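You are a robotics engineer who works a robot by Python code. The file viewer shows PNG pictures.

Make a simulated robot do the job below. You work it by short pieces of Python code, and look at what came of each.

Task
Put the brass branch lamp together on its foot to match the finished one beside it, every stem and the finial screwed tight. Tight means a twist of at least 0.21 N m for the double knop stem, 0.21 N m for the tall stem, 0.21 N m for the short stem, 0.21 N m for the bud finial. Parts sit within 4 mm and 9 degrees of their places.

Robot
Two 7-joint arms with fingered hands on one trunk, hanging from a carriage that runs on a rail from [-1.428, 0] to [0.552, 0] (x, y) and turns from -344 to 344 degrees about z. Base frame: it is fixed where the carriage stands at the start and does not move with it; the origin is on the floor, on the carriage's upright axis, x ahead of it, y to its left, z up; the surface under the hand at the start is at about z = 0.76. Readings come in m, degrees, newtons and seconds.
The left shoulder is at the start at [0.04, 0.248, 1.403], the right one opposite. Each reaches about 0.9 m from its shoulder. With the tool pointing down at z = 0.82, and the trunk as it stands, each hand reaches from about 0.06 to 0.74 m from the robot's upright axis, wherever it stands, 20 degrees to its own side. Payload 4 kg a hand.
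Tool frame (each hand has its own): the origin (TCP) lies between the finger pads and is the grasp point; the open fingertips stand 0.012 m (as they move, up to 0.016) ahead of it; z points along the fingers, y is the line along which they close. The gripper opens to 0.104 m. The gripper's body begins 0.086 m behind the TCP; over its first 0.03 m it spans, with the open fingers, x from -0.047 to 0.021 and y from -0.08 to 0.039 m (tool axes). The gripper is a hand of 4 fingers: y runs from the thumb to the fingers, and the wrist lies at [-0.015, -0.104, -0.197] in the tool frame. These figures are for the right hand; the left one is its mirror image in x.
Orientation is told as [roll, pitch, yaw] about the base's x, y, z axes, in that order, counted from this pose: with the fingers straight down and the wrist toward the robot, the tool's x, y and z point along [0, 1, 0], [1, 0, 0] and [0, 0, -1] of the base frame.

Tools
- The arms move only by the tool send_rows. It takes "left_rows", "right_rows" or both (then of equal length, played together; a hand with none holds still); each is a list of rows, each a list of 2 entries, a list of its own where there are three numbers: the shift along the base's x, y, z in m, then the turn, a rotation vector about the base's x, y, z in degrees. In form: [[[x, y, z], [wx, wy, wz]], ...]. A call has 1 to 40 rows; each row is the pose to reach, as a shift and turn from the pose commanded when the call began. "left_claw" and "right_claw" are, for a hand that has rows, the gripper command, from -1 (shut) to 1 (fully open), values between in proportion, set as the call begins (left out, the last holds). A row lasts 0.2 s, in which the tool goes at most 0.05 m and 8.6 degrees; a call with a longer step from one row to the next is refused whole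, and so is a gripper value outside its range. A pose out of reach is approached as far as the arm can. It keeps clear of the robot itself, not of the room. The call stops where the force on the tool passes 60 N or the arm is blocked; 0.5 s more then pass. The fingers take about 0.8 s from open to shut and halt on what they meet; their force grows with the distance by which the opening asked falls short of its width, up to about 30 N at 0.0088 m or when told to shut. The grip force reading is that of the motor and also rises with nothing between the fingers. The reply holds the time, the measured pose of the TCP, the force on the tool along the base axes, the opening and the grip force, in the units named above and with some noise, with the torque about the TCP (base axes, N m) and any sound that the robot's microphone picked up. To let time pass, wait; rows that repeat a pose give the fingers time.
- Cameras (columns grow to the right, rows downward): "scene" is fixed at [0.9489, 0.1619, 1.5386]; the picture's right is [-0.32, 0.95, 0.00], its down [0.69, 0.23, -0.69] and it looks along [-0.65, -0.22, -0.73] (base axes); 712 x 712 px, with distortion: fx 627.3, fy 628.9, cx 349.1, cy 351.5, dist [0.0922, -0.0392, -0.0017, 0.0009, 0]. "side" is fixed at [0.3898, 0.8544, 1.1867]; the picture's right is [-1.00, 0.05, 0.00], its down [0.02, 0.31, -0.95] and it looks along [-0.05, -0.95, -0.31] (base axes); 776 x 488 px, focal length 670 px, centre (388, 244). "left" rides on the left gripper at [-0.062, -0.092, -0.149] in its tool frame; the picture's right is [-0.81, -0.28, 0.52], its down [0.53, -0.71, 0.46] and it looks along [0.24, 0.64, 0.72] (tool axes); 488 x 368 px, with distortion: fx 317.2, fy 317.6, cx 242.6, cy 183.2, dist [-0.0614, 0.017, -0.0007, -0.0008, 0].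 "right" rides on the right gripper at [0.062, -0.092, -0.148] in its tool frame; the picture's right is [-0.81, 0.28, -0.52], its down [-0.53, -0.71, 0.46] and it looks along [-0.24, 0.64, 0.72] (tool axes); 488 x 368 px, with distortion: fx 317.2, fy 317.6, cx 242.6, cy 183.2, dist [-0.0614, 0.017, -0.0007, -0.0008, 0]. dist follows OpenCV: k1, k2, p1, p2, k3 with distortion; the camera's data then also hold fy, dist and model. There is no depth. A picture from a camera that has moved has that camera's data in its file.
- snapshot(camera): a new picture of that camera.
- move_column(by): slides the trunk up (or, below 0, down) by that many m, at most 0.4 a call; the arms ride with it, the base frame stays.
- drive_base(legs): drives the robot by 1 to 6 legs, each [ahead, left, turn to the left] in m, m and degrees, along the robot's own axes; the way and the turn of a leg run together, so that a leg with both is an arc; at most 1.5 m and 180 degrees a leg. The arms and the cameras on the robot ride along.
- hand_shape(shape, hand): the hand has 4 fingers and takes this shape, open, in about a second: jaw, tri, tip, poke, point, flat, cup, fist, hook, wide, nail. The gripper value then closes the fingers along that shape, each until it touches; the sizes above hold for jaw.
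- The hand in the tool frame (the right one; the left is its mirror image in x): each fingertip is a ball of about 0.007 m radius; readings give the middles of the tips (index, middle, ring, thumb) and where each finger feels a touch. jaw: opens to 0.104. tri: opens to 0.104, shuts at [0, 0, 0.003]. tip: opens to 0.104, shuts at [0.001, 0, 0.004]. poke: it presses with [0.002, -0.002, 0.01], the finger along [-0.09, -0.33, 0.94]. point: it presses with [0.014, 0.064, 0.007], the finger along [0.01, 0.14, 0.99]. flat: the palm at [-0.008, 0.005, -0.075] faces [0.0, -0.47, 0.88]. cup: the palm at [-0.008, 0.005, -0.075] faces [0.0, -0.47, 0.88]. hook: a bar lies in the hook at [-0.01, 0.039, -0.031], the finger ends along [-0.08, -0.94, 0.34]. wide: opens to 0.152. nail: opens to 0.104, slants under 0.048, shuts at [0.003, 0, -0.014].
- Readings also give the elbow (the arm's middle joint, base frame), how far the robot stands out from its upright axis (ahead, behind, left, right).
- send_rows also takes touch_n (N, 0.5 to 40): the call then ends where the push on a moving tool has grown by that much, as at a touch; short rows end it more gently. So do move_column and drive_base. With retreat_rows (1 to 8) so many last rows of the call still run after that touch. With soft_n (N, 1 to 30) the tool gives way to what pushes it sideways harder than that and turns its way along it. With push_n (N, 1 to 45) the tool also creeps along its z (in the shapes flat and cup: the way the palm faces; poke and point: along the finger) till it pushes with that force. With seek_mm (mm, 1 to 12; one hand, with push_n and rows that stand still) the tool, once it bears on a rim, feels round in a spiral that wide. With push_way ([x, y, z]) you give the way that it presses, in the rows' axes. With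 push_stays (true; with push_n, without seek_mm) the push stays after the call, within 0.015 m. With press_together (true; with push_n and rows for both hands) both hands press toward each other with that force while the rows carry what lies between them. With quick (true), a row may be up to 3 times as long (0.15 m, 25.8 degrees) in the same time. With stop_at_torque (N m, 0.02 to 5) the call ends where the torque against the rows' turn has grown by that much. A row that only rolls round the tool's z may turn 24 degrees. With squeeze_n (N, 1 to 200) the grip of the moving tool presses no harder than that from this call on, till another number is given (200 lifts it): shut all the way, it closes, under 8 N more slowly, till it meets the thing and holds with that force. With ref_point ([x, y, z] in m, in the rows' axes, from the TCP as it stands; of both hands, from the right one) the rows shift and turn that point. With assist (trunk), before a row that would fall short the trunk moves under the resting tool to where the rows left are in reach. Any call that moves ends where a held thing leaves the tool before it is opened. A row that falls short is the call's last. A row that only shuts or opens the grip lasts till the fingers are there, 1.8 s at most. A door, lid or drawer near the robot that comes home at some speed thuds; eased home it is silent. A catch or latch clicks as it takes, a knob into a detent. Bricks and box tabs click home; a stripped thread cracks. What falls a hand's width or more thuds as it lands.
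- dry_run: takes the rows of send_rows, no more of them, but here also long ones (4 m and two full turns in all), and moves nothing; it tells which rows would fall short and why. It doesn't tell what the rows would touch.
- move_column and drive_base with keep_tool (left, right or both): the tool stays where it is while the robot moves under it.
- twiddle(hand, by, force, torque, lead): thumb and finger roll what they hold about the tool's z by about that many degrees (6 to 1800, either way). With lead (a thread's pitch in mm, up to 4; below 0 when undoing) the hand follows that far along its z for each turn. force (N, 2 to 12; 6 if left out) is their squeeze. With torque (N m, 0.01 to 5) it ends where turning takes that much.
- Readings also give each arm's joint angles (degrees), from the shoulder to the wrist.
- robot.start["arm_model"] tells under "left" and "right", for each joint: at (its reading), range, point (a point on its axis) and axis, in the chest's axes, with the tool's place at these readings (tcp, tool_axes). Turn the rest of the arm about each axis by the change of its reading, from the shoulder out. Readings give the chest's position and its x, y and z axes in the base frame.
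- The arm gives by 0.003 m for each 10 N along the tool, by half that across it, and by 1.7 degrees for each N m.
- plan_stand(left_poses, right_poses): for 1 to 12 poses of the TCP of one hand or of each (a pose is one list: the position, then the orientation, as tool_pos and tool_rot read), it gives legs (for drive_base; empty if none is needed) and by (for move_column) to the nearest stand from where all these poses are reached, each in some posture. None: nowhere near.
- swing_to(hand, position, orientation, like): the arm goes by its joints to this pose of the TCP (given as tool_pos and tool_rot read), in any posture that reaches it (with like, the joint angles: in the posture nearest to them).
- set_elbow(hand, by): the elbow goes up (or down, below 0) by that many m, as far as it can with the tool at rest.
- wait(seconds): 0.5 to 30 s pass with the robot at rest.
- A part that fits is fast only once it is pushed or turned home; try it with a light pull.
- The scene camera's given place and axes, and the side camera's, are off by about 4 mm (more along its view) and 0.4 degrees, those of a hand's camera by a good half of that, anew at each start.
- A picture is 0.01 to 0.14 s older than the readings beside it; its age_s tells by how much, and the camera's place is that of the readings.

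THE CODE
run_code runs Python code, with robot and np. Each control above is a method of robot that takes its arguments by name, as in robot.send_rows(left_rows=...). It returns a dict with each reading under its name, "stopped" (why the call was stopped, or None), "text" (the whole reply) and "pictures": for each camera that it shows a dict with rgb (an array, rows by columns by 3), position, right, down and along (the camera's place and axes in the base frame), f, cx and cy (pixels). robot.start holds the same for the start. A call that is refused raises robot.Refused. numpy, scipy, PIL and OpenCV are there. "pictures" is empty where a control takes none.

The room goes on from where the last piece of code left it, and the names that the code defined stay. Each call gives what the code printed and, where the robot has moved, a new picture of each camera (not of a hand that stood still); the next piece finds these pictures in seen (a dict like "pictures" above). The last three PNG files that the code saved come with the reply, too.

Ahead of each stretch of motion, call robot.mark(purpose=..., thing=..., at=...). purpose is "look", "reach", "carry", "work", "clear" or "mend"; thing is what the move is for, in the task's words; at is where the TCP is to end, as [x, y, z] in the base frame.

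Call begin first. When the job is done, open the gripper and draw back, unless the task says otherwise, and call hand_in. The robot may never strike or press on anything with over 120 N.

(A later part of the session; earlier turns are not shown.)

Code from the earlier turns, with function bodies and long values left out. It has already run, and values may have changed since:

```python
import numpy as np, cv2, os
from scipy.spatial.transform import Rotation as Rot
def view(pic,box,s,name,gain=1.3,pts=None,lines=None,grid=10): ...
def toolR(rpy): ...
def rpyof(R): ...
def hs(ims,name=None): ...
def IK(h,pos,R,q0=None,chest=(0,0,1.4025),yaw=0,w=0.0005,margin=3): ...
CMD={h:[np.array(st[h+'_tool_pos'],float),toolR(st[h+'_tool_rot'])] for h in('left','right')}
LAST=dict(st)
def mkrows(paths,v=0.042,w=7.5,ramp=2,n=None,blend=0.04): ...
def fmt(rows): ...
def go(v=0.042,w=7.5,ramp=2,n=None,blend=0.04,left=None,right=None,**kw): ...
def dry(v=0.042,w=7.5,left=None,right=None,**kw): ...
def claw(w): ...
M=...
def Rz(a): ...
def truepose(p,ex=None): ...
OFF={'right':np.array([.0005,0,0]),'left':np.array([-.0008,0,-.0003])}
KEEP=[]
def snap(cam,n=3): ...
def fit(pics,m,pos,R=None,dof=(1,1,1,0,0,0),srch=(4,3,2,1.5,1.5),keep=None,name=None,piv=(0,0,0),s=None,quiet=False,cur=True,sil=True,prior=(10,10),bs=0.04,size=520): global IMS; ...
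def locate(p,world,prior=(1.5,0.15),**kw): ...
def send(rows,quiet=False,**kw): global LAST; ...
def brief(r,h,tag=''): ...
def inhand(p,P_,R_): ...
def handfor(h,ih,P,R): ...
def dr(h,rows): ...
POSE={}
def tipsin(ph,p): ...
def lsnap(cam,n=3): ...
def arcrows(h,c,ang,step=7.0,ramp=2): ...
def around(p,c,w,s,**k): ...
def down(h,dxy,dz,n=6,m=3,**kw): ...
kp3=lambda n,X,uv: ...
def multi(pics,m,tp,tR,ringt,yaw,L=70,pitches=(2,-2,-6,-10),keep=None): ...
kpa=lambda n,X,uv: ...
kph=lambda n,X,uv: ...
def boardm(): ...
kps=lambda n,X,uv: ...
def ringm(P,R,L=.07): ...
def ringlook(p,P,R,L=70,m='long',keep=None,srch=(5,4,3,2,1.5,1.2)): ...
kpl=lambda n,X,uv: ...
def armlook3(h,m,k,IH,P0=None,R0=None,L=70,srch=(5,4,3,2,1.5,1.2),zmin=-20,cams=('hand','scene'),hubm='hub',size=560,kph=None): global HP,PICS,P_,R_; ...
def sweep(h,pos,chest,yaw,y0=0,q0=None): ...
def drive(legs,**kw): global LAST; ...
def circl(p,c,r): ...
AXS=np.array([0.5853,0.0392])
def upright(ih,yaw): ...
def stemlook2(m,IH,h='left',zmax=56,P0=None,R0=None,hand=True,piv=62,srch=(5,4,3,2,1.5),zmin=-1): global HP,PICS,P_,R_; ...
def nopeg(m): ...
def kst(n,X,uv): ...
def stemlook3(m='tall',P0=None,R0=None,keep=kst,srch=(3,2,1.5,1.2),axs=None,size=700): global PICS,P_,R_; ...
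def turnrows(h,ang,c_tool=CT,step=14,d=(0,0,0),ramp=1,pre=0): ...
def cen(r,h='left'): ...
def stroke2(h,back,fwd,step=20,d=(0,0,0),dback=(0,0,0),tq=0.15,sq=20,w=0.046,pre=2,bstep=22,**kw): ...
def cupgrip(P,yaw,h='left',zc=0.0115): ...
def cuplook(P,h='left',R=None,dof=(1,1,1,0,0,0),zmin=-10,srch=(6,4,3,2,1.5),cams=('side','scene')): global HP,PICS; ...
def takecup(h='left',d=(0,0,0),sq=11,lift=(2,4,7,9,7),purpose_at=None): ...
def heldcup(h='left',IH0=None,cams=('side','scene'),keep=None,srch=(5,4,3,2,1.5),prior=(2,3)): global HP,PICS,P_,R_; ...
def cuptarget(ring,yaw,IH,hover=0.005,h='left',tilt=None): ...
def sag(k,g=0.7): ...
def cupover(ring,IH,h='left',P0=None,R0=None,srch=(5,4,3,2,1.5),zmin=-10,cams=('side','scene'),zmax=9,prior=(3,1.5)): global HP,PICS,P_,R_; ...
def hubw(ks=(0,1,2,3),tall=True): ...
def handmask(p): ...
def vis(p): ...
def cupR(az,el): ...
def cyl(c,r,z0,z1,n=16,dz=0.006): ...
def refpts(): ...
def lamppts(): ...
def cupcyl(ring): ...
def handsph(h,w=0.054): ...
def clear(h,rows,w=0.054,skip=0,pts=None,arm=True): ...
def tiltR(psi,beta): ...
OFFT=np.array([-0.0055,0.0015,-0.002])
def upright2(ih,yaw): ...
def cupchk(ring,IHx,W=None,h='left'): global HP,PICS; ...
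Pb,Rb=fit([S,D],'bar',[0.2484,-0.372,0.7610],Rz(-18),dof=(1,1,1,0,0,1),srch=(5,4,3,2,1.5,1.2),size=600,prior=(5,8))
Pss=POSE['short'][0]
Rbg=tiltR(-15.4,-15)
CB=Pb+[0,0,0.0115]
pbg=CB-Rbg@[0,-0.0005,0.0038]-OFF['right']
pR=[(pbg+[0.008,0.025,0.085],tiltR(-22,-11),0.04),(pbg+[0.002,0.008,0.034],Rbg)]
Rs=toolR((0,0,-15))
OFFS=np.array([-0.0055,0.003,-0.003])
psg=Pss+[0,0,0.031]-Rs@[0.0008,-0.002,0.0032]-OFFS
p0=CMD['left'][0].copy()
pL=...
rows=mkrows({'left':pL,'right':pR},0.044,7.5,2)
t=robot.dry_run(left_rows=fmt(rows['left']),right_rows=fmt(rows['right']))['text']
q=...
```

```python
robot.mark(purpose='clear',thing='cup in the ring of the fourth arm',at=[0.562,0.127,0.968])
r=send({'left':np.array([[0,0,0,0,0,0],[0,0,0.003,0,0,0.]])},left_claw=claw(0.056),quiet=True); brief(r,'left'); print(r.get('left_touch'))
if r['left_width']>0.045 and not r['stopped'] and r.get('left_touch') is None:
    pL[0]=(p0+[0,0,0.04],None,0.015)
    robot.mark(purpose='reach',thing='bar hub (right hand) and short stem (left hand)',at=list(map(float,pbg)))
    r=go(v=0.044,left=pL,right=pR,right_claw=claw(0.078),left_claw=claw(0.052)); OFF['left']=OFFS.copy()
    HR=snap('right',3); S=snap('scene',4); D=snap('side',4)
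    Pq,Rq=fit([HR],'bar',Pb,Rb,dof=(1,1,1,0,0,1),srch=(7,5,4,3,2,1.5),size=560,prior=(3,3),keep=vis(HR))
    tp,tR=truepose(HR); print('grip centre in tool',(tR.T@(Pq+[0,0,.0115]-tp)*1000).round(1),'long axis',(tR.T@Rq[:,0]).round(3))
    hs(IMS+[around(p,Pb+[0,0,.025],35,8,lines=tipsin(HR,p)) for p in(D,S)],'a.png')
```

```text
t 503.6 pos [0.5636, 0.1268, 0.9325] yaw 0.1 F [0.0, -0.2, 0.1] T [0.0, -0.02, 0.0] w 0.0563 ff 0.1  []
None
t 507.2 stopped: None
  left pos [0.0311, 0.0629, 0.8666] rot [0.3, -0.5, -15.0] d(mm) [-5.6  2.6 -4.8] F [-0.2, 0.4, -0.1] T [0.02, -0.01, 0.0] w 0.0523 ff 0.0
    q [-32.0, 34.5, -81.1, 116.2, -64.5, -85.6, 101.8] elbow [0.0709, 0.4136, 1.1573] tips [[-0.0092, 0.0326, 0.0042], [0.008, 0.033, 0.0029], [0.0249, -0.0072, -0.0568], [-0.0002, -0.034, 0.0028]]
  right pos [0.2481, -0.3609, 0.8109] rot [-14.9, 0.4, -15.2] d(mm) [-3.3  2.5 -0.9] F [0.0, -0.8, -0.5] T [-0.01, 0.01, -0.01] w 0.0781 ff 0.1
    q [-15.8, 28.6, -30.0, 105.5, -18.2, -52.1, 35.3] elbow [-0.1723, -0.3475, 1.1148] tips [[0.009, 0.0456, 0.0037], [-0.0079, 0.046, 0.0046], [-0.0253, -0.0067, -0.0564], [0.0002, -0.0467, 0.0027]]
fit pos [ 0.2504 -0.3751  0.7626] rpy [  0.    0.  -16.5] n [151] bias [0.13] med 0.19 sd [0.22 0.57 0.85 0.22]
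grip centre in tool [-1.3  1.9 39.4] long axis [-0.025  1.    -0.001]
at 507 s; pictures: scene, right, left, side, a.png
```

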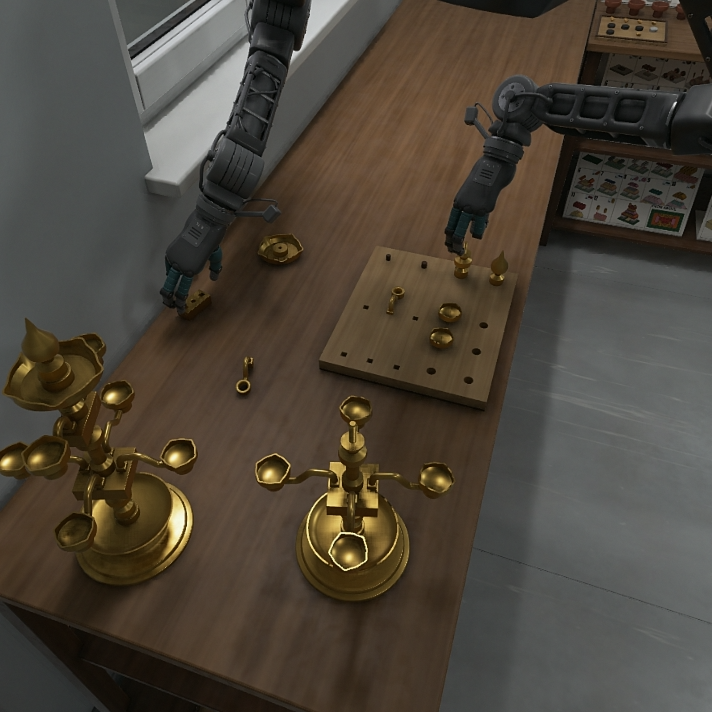

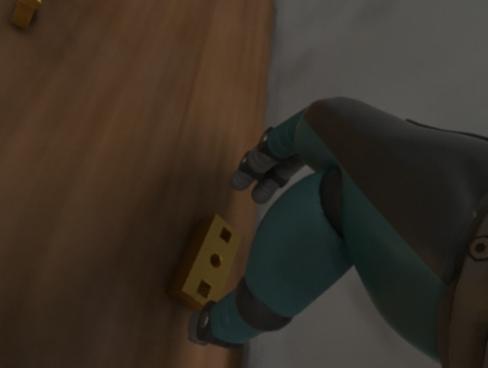

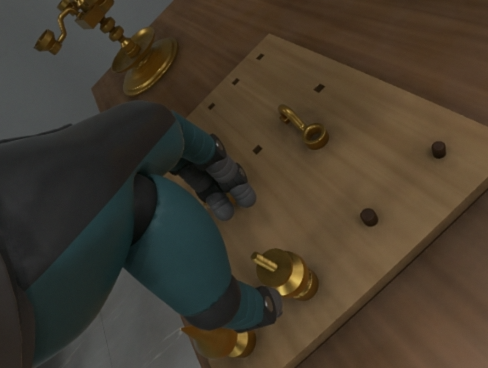

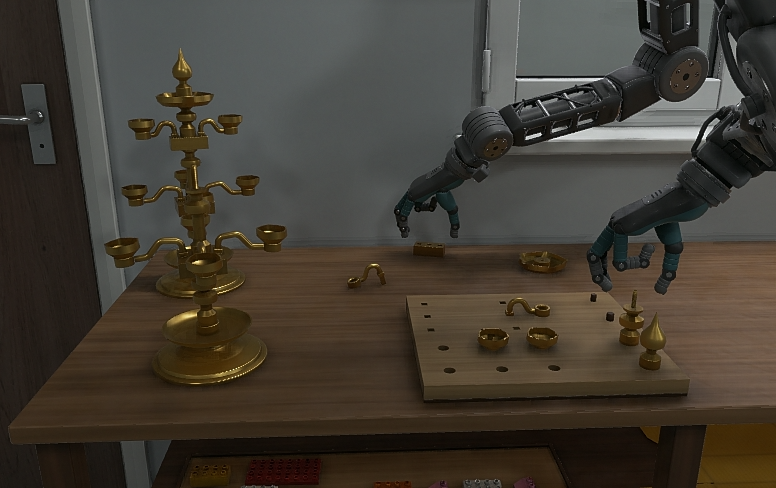

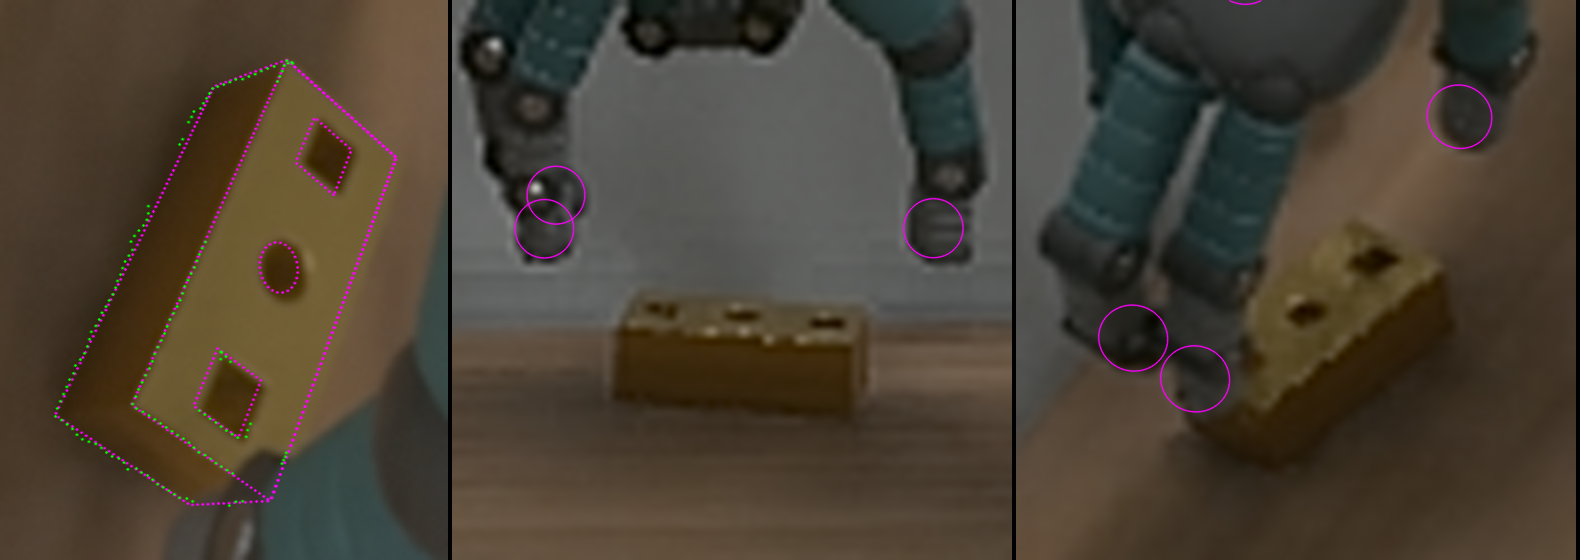

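```python
cR=tR.T@(Pq+[0,0,.0115]-tp)*1000; dR=tR@(cR-np.array([0,-0.3,3.8])); print('right',dR)
HL=snap('left',3)
Pl,Rl=fit([HL],'short',Pss,np.eye(3),dof=(1,1,1,0,0,0),srch=(7,5,4,3,2,1.5),size=560,prior=(3,2),keep=vis(HL))
tp,tR=truepose(HL); cL=tR.T@(Pl+[0,0,.031]-tp)*1000; dL=tR@(cL-np.array([0.8,-2.0,3.2])); print('knop in tool',cL.round(1),'left',dL)
A=IMS[:1]
Pf,Rf=fit([S,D],'short',Pss,np.eye(3),dof=(1,1,1,0,0,0),srch=(3,2,1.5),size=500,prior=(3,2))
hs(A+[around(p,Pss+[0,0,.06],45,6,lines=tipsin(HL,p)) for p in(D,S)],'a.png');
```

```text
right [ -0.8246 -10.6162 -34.0968]
fit pos [0.0291 0.0648 0.7832] rpy [0. 0. 0.] n [111] bias [-0.08] med 0.29 sd [0.59 0.21 1.32]
knop in tool [ 0.5 -2.9 54.1] left [ -0.4548   0.1366 -50.9201]
fit pos [0.0295 0.0644 0.7844] rpy [0. 0. 0.] n [102, 158] bias [-0.01  0.18] med 0.19 sd [0.15 0.19 0.16]
at 507 s; pictures: a.png
```

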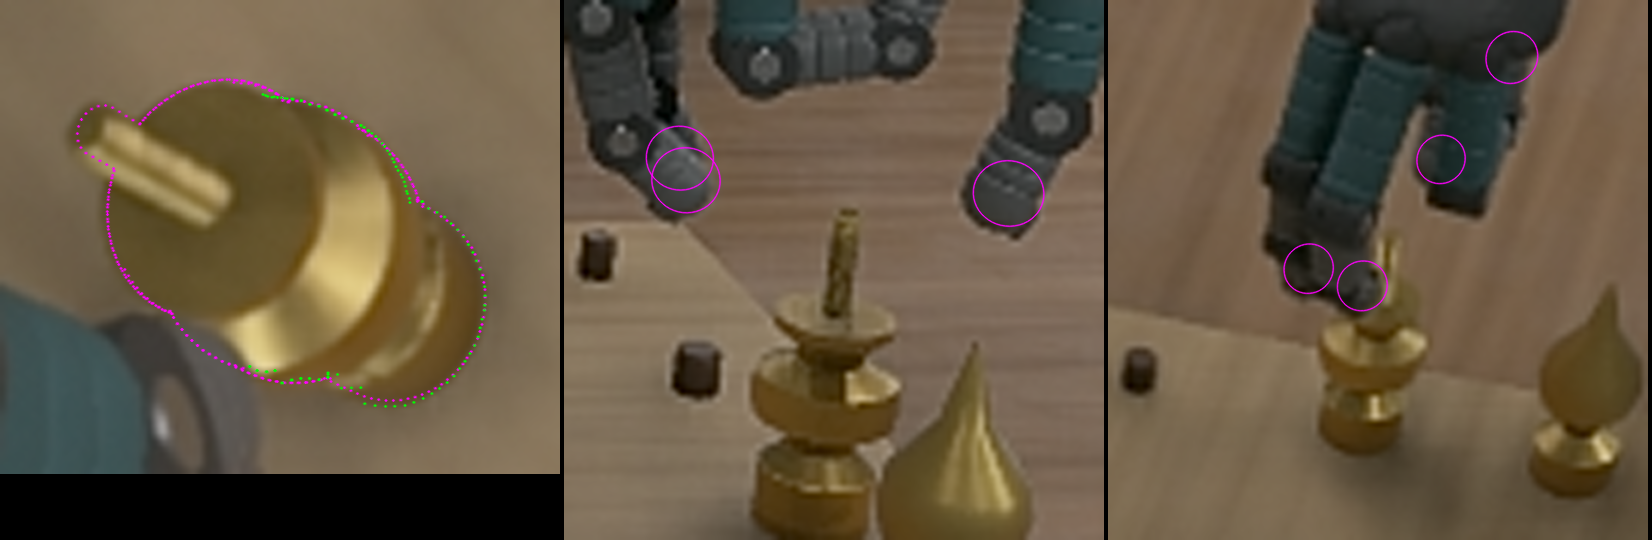

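```python
n=6; w_=np.linspace(1,0.2,n); s=np.cumsum(w_)/w_.sum(); s2=np.minimum(1,s*1.25)
rR=np.zeros((n,6)); rR[:,0]=-0.0006*s2; rR[:,1]=-0.0100*s2; rR[:,2]=-0.0338*s; rR[:,5]=-0.9*s2
rL=np.zeros((n,6)); rL[:,0]=-0.0003*s2; rL[:,2]=-0.0500*s
r=send({'right':rR,'left':rL})
HR=snap('right',3); HL=snap('left',3); S=snap('scene',4); D=snap('side',4)
Pq,Rq=fit([HR],'bar',Pq,Rq,dof=(1,1,1,0,0,1),srch=(7,5,4,3,2,1.5),size=480,prior=(2,3),keep=vis(HR)); A=IMS[:1]
tp,tR=truepose(HR); cR=tR.T@(Pq+[0,0,.0115]-tp)*1000; print('grip centre in tool',cR.round(1),'long axis',(tR.T@Rq[:,0]).round(3))
Pl,Rl=fit([HL],'short',Pss,np.eye(3),dof=(1,1,1,0,0,0),srch=(7,5,4,3,2,1.5),size=480,prior=(2,2),keep=vis(HL))
tp,tR=truepose(HL); cL=tR.T@(Pl+[0,0,.031]-tp)*1000; print('knop in tool',cL.round(1))
hs(A+[around(D,Pb+[0,0,.012],35,7,lines=tipsin(HR,D))]+IMS+[around(D,Pss+[0,0,.035],40,6,lines=tipsin(HL,D))],'a.png');
```

```text
t 508.9 stopped: None
  right pos [0.2494, -0.3689, 0.7784] rot [-15.4, 0.2, -15.6] d(mm) [-1.4  4.5  0.4] F [0.0, 0.2, -0.4] T [-0.03, 0.0, 0.02] w 0.0781 ff 0.3
    q [-14.6, 26.5, -30.0, 98.3, -20.9, -47.2, 37.3] elbow [-0.1634, -0.3425, 1.1054] tips [[0.009, 0.0456, 0.0037], [-0.0079, 0.046, 0.0046], [-0.0253, -0.0067, -0.0564], [0.0002, -0.0467, 0.0027]]
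  left pos [0.0296, 0.0608, 0.8157] rot [0.3, -0.4, -15.0] d(mm) [-6.8  0.5 -5.7] F [0.6, 0.9, 0.0] T [0.0, 0.0, -0.03] w 0.0523 ff 0.0
    q [-30.2, 31.5, -79.3, 106.8, -63.0, -80.8, 106.4] elbow [0.0699, 0.4038, 1.1469] tips [[-0.0092, 0.0326, 0.0042], [0.008, 0.033, 0.0029], [0.0249, -0.0072, -0.0568], [-0.0002, -0.034, 0.0028]]
fit pos [ 0.249  -0.3757  0.7621] rpy [  0.    0.  -16.6] n [45] bias [-0.02] med 0.09 sd [0.27 0.65 0.94 0.48]
grip centre in tool [-1.3 -1.5  5. ] long axis [-0.018  1.     0.001]
fit pos [0.0291 0.0661 0.7842] rpy [0. 0. 0.] n [20] bias [-0.] med 0.07 sd [0.57 0.24 1.05]
knop in tool [ 2.2 -2.5  3.1]
at 509 s; pictures: scene, right, left, side, a.png
```

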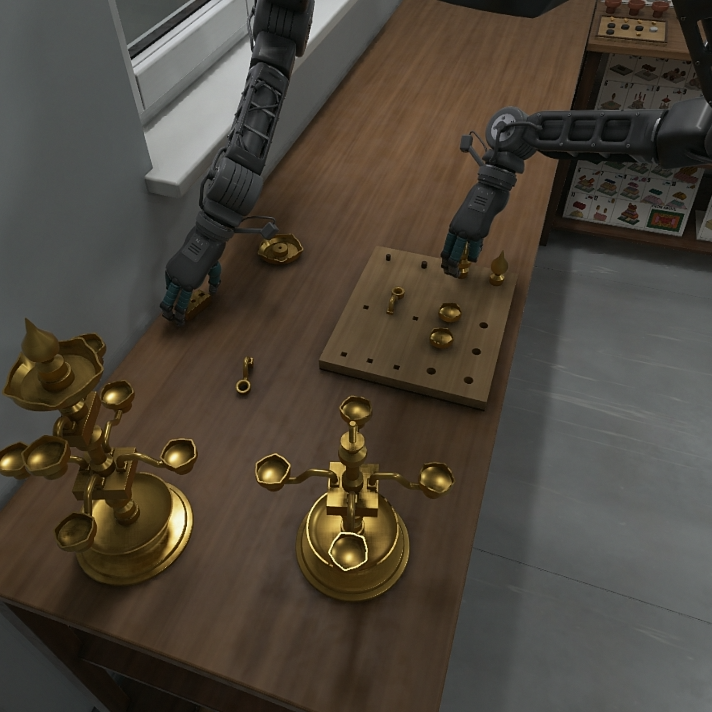

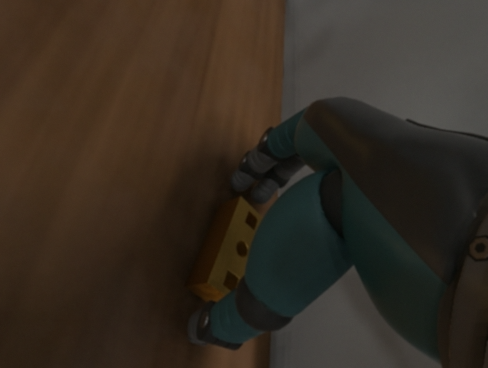

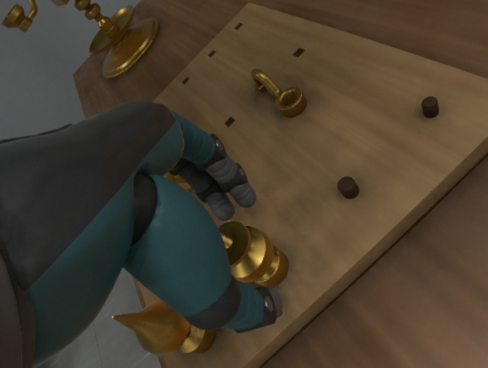

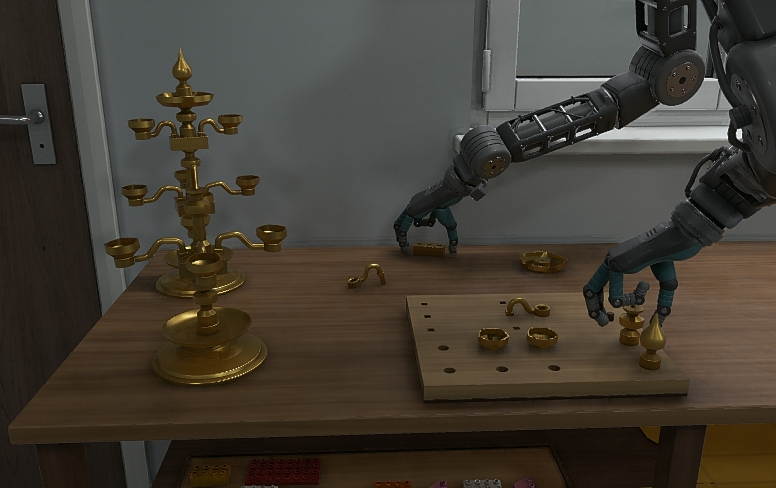

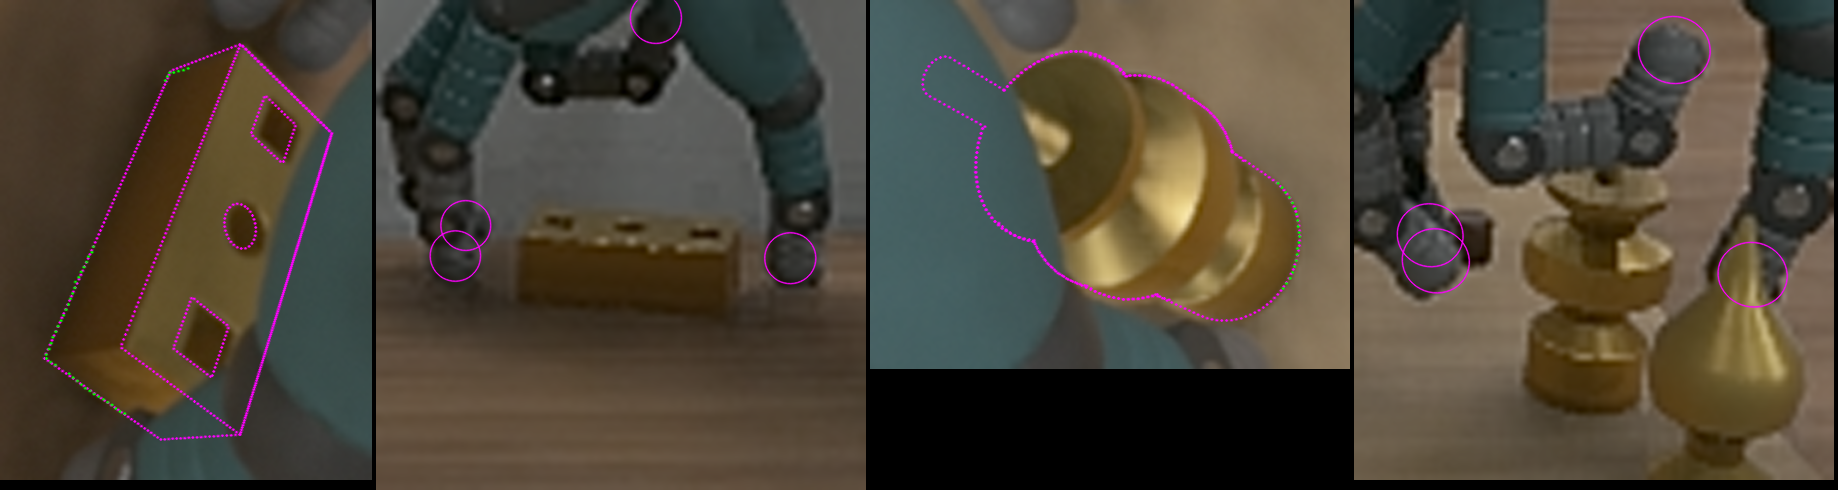

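```python
rR=np.zeros((5,6)); rR[:,:3]=[-0.0011,-0.0008,-0.0003]; rL=np.zeros((5,6)); rL[:,:3]=[0,0.0008,0.0006]
r=send({'right':rR,'left':rL},squeeze_n=17,right_claw=-1,left_claw=-1)
print(cen(r))
HR=snap('right',3); HL=snap('left',3); D=snap('side',4)
Pq,Rq=fit([HR],'bar',Pq,Rq,dof=(1,1,1,1,1,1),srch=(7,5,4,3,2,1.5),size=480,prior=(2,2)); A=IMS[:1]
tp,tR=truepose(HR); cR=tR.T@(Pq+[0,0,.0115]-tp)*1000; print('grip centre in tool',cR.round(1),'long axis',(tR.T@Rq[:,0]).round(3))
Pl,Rl=fit([HL],'short',Pss,np.eye(3),dof=(1,1,1,1,1,0),srch=(7,5,4,3,2,1.5),size=480,prior=(2,2))
tp,tR=truepose(HL); cL=tR.T@(Pl+Rl@[0,0,.031]-tp)*1000; print('knop in tool',cL.round(1))
hs(A+[around(D,Pb+[0,0,.012],35,7,lines=tipsin(HR,D))]+IMS+[around(D,Pss+[0,0,.035],40,6,lines=tipsin(HL,D))],'a.png');
```

```text
t 511.2 stopped: None
  right pos [0.2483, -0.3711, 0.7769] rot [-15.4, 0.2, -15.6] d(mm) [-1.4  3.1 -0.8] F [0.2, 0.4, 0.7] T [-0.01, -0.05, -0.01] w 0.0506 ff 16.9
    q [-14.7, 26.6, -29.9, 98.2, -20.9, -47.0, 37.3] elbow [-0.1702, -0.3444, 1.1091] tips [[0.0095, 0.032, 0.0037], [-0.009, 0.0324, 0.0045], [-0.0255, -0.0074, -0.0632], [0.0, -0.035, 0.003]]
  left pos [0.0277, 0.0625, 0.8173] rot [0.3, -0.4, -15.0] d(mm) [-8.7  1.4 -4.7] F [1.4, -0.1, 0.3] T [-0.02, 0.01, 0.04] w 0.0221 ff 12.3
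    q [-30.4, 31.7, -79.4, 106.9, -63.3, -80.9, 106.6] elbow [0.0686, 0.3991, 1.1466] tips [[-0.0086, 0.0137, 0.0037], [0.0085, 0.016, 0.0043], [0.0251, -0.0067, -0.061], [-0.0006, -0.0231, 0.0034]]
  | left_mean force: [0.1, -0.09, 0.29]
  | left_touch: [[-0.007, 0.0099, 0.0039], [0.0058, 0.0118, 0.0044], -, [-0.0004, -0.0174, 0.0031]]
  | right_mean force: [0.17, -0.15, -0.06]
  | right_touch: [[0.0085, 0.027, 0.0034], [-0.0088, 0.0269, 0.003], -, [0.0003, -0.0315, 0.0029]]
[[ 1.4 -2.5 15. ]
 [ 2.4 -3.2 20.1]]
fit pos [ 0.2513 -0.3756  0.7591] rpy [  6.7  -3.1 -14. ] n [237] bias [-0.28] med 0.31 sd [0.38 0.61 0.61 0.42 0.39 0.33]
grip centre in tool [1.1 1.5 7.1] long axis [ 0.012  0.998 -0.062]
fit pos [0.0292 0.0659 0.7843] rpy [-0.7  0.2 -0. ] n [138] bias [0.03] med 0.19 sd [0.46 0.2  0.86 0.2  0.52]
knop in tool [ 1.6 -2.1  3.6]
at 511 s; pictures: scene, right, left, side, a.png
```

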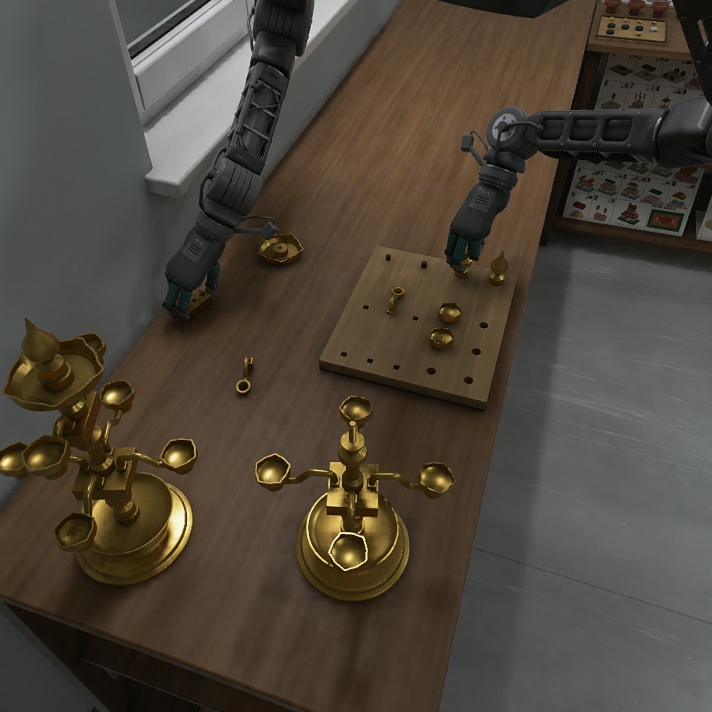

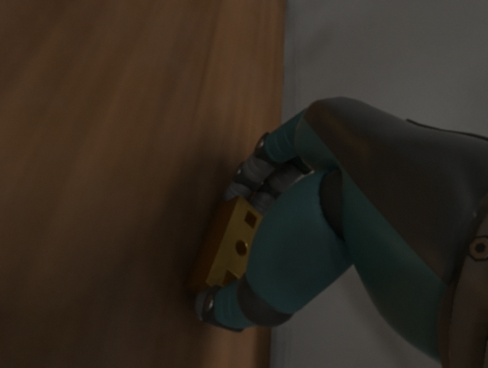

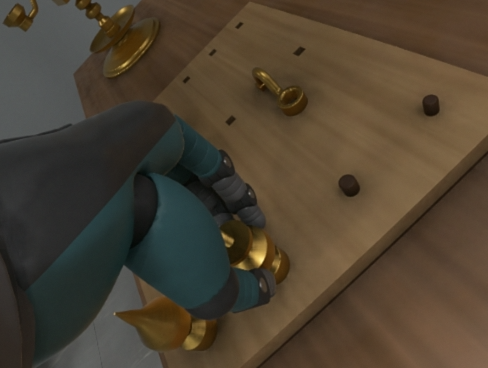

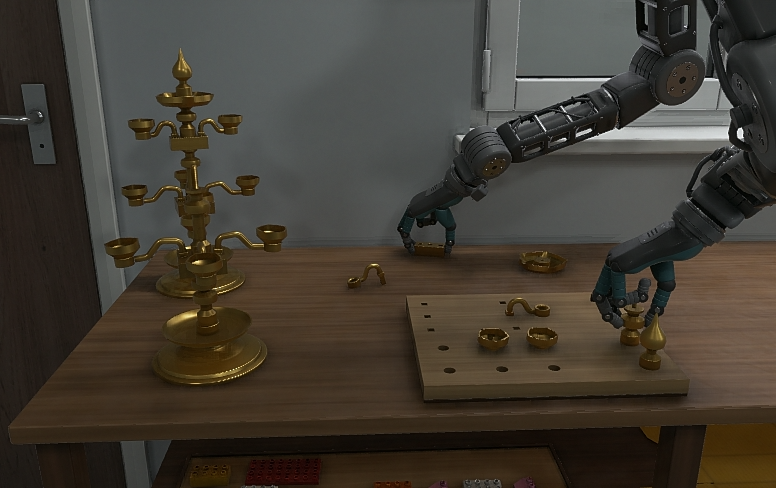

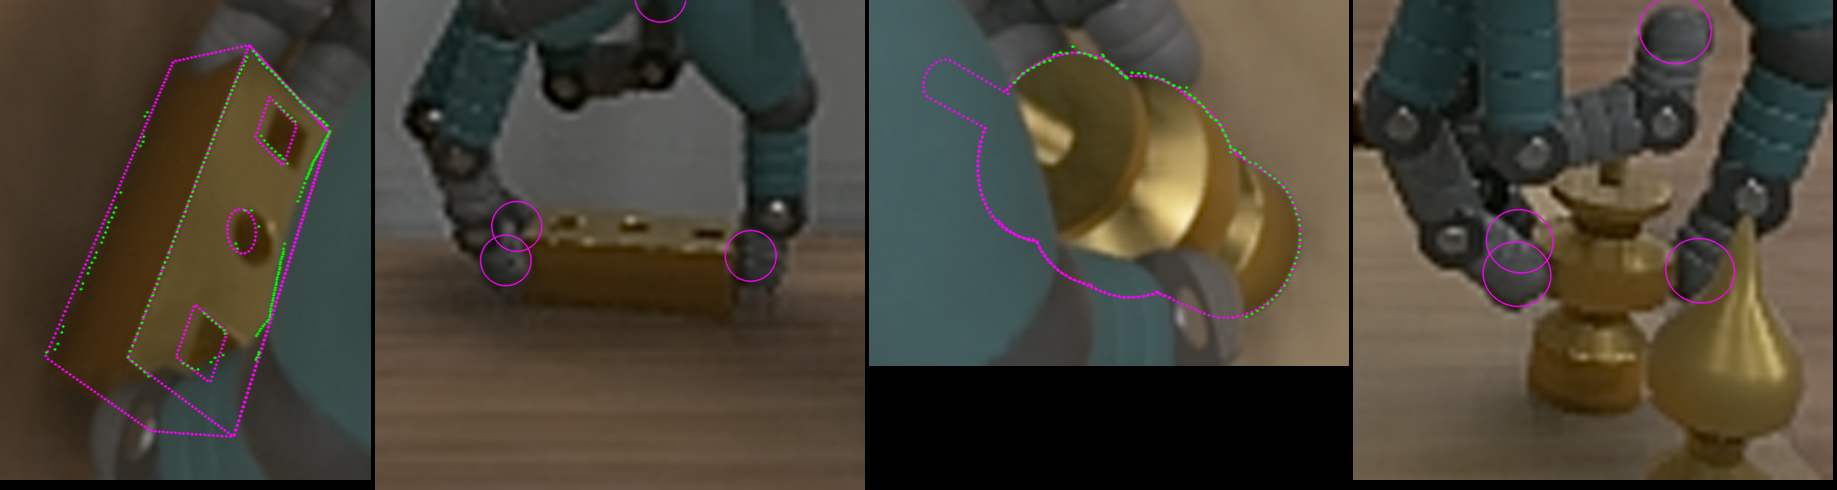

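```python
Pq,Rq=fit([HR],'bar',Pb+[-0.001,-0.002,0],Rz(-16),dof=(1,1,1,0,0,1),srch=(5,4,3,2,1.5),size=480,prior=(2,2),keep=lambda n,X,uv:(X[:,1]>-9)&(X[:,0]>-24))
IHB=inhand(HR,Pq,Rq); print((IHB[0]+IHB[1]@[0,0,.0115])*1000,IHB[1].round(3))
OFF['right']=np.array([-0.002,0.001,-0.001])
ZS=1.022; YB=21
pt,Rt=handfor('right',IHB,np.r_[AXS,ZS+0.005],Rz(YB)); print(pt,rpyof(Rt))
p0=CMD['right'][0].copy()
path=[(p0+[0.003,0.008,0.03],None,0.02),(np.array([0.33,-0.25,0.93]),tiltR(-5,-15),0.08),(pt+[-0.09,-0.07,0.03],tiltR(18,-15),0.08),(pt+[0,0,0.02],Rt,0.015),(pt,Rt)]
rows=mkrows({'right':path},0.04,7,3)['right']; print((p0+rows[:,:3]).round(3))
t=dr('right',rows); o=clear('right',rows,w=0.052)
if 'every row' in t and o[:,0].min()>5 and o[:,2].min()>30:
    robot.mark(purpose='carry',thing='bar hub onto the stud of the tall stem',at=list(map(float,pt-[0,0,.035])))
    r=send({'right':rows})
    HR=snap('right',3); D=lsnap('side',6); S=snap('scene',4)
    locate(HR,hubw(),prior=(3,0.3),srch=(8,6,4,3,2,1.5),size=560,keep=vis(HR))
    hs(IMS+[around(D,np.r_[AXS,ZS],35,8,gain=1.6),around(S,np.r_[AXS,ZS],45,6,gain=1.6)],'a.png')
```

```text
fit pos [ 0.2469 -0.374   0.7645] rpy [  0.    0.  -16.6] n [203] bias [0.] med 0.19 sd [0.24 0.35 0.39 0.21]
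[ 0.0819 -3.2147  1.7987] [[-0.017  0.964 -0.266]
 [ 1.     0.017 -0.003]
 [ 0.001 -0.266 -0.964]]
[0.5901 0.0398 1.0412] [-15.4      0.2     21.9559]
[[ 0.251 -0.372  0.787]
 [ 0.254 -0.365  0.805]
 [ 0.264 -0.349  0.826]
 [ 0.28  -0.325  0.851]
 [ 0.296 -0.301  0.876]
 [ 0.313 -0.277  0.901]
 [ 0.33  -0.251  0.923]
 [ 0.35  -0.225  0.944]
 [ 0.37  -0.199  0.963]
 [ 0.391 -0.172  0.98 ]
 [ 0.412 -0.145  0.998]
 [ 0.432 -0.118  1.015]
 [ 0.453 -0.091  1.032]
 [ 0.475 -0.063  1.049]
 [ 0.5   -0.036  1.061]
 [ 0.527 -0.01   1.067]
 [ 0.557  0.014  1.065]
 [ 0.579  0.031  1.062]
 [ 0.59   0.04   1.051]
 [ 0.59   0.04   1.041]]
20 every row is in reach
lamp [364 357 343 324 300 272 243 213 184 159 140 120 109  95  74  45  26  29  26  20] 
  by [38 38 38 38  7  6  4  4  4  4  1  0  0  4  1  0  0  0 19 19] 
 ref 144.0 wall 33.0 q [ 66. -20. -90.  55.  33. -60.  36.]
t 515.8 stopped: None
  right pos [0.5893, 0.0423, 1.0399] rot [-15.6, 0.3, 22.4] d(mm) [-0.8  2.5 -1.3] F [-0.3, -1.5, -0.2] T [0.01, -0.02, 0.02] w 0.0497 ff 16.8
    q [63.8, -22.2, -86.1, 52.0, 30.2, -61.0, 32.1] elbow [0.2316, -0.2098, 1.2736] tips [[0.0095, 0.032, 0.0037], [-0.009, 0.0324, 0.0045], [-0.0245, -0.0032, -0.0654], [-0.0012, -0.0347, 0.0028]]
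  | left_touch: [[-0.0067, 0.0099, 0.0039], [0.0067, 0.0114, 0.0041], -, [0.0015, -0.018, 0.0031]]
  | right_touch: [[0.0086, 0.0261, 0.0046], [-0.0091, 0.0281, 0.0036], -, [0.0001, -0.0308, 0.0033]]
hand true-cmd mm [-1.   0.2 -3.8] true-read [-0.2 -2.3 -2.5] rot [-0.07  0.3   0.14]
at 517 s; pictures: scene, right, side, a.png
```

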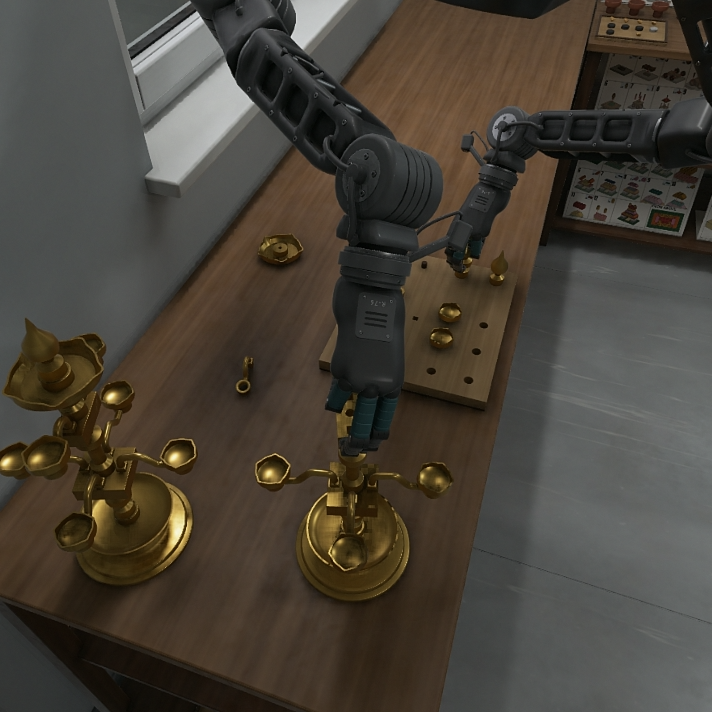

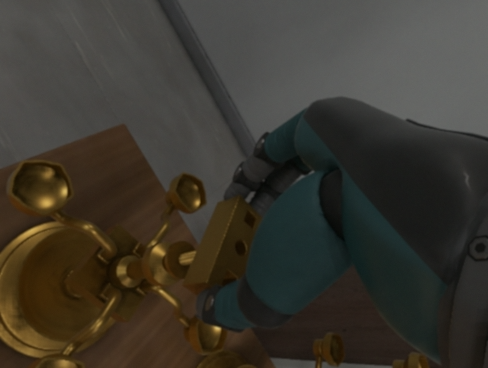

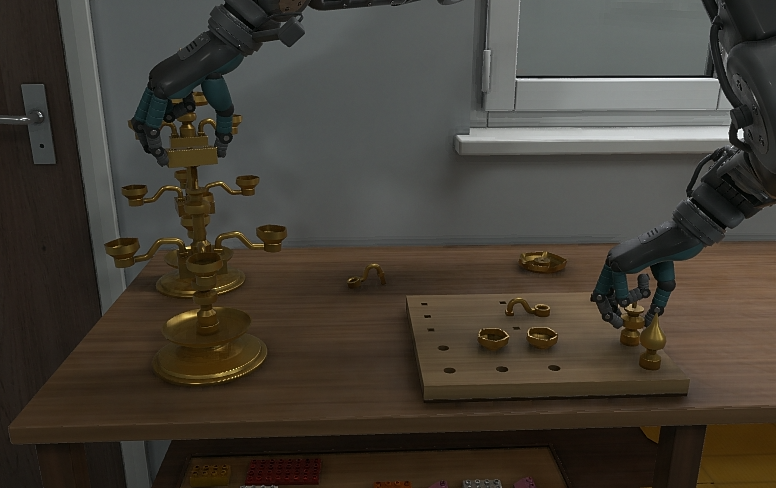

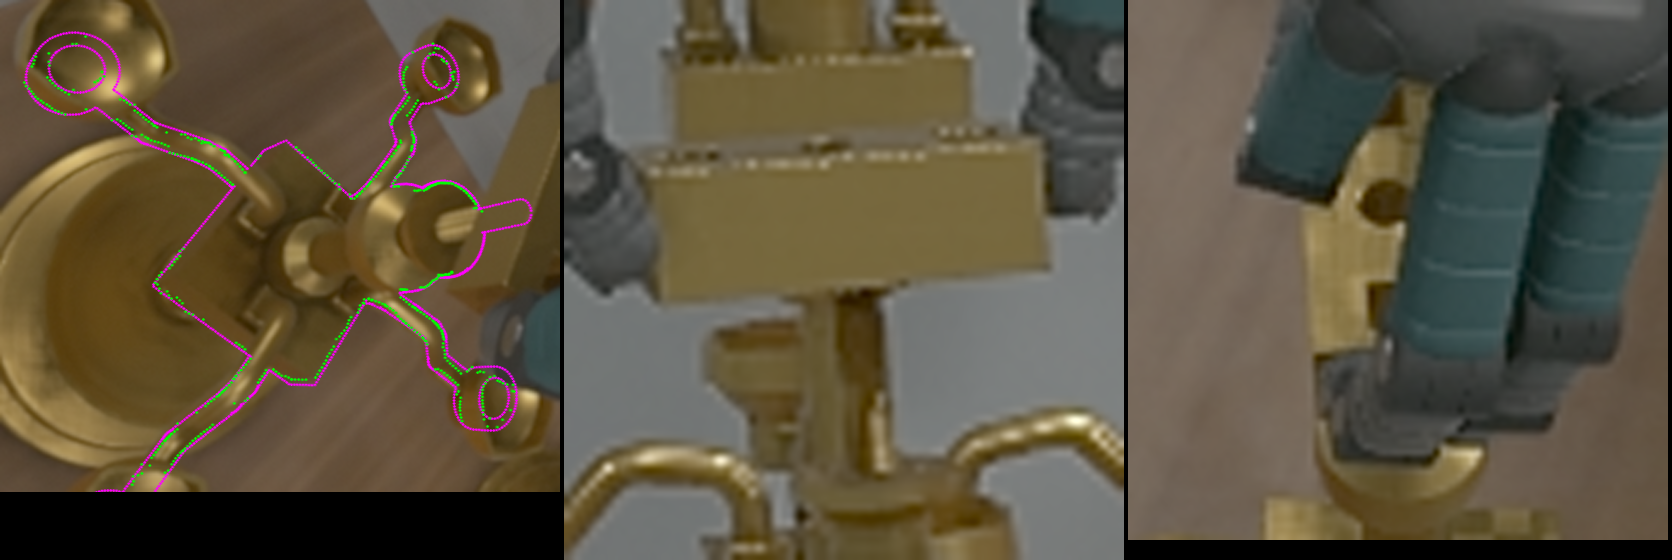

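```python
def kbar(n,X,uv):
    if n=='right': return (X[:,1]>-9)&(X[:,0]>-24)
    if n=='side': return (X[:,0]<27)|(X[:,2]<3)
    return ((X[:,1]<-12)&(X[:,0]>-5)&(X[:,0]<27)&(X[:,2]>17))|((np.hypot(X[:,0],X[:,1])<5)&(X[:,1]<0))
tp,tR=truepose(HR); P0=tp+tR@IHB[0]; R0=tR@IHB[1]; print('by IH',((P0-np.r_[AXS,ZS])*1000).round(1))
for pics in([D,S,HR],[D,S],[D,HR]):
    Pq,Rq=fit(pics,'bar',P0,R0,dof=(1,1,1,1,1,1),piv=(0,0,9),srch=(4,3,2,1.5,1.2),size=500,prior=(3,1.5),keep=kbar,name='a.png' if len(pics)==3 else None)
    print('   bottom - stud top',((Pq-np.r_[AXS,ZS])*1000).round(2))
print([ (np.linalg.norm(c_[:,:2]-c_[:,:2].mean(0),axis=1).max()*1000).round(1) for c_ in M['bar']['curves']],sorted(set(zip((M['tall']['prims'][-1][:,2]*1000).round(1),(np.linalg.norm(M['tall']['prims'][-1][:,:2],axis=1)*1000).round(1)))))
```

```text
by IH [ 1.  -0.9  2.2]
fit pos [0.5869 0.0384 1.0225] rpy [ 4.5  0.6 22.4] n [174, 36, 216] bias [-0.05  0.17  0.34] med 0.23 sd [0.12 0.1  0.08 0.28 0.22 0.23]
   bottom - stud top [ 1.62 -0.81  0.5 ]
fit pos [0.5867 0.0373 1.0224] rpy [ 3.7  0.3 22.1] n [173, 38] bias [-0.14  0.  ] med 0.22 sd [0.25 0.21 0.09 0.47 0.32 0.63]
   bottom - stud top [ 1.44 -1.89  0.38]
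fit pos [0.5868 0.0387 1.0227] rpy [ 4.9  0.4 22.6] n [170, 211] bias [-0.01  0.24] med 0.19 sd [0.12 0.1  0.09 0.28 0.21 0.24]
   bottom - stud top [ 1.45 -0.5   0.7 ]
[np.float64(38.1), np.float64(3.7), np.float64(7.3), np.float64(7.3)] [(np.float64(84.0), np.float64(3.0)), (np.float64(114.5), np.float64(3.0))]
at 517 s; pictures: a.png
```

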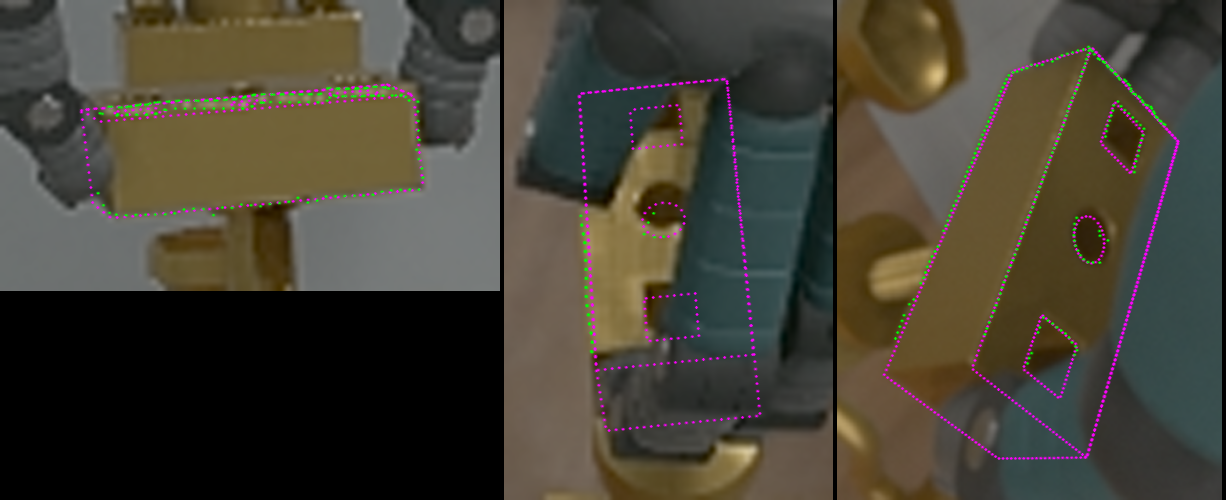

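```python
Hs=[p for p in KEEP if p['name']=='right']; H0=Hs[-2]
a=view(H0,(175,180,275,310),5,None,gain=1.8,grid=0); b=view(HR,(175,180,275,310),5,None,gain=1.8,grid=0)
Ss=[p for p in KEEP if p['name']=='scene']; S0=Ss[-2]; Ds=[p for p in KEEP if p['name']=='side']; D0=dict(Ds[-2]); D0['cam']=D['cam']
top=np.r_[AXS,ZS]
hs([a,b,around(S0,top,20,14,gain=1.4,lines=circl(S0,top,.003)+circl(S0,np.r_[AXS,.9916],.0127))],'a.png')
hs([around(D0,top-[0,0,.01],24,12,gain=1.6,lines=circl(D0,top,.003)+circl(D0,np.r_[AXS,.9916],.0127)),around(D,top+[0,0,.005],30,12,gain=1.6)],'b.png');
```

```text
at 517 s; pictures: a.png, b.png
```

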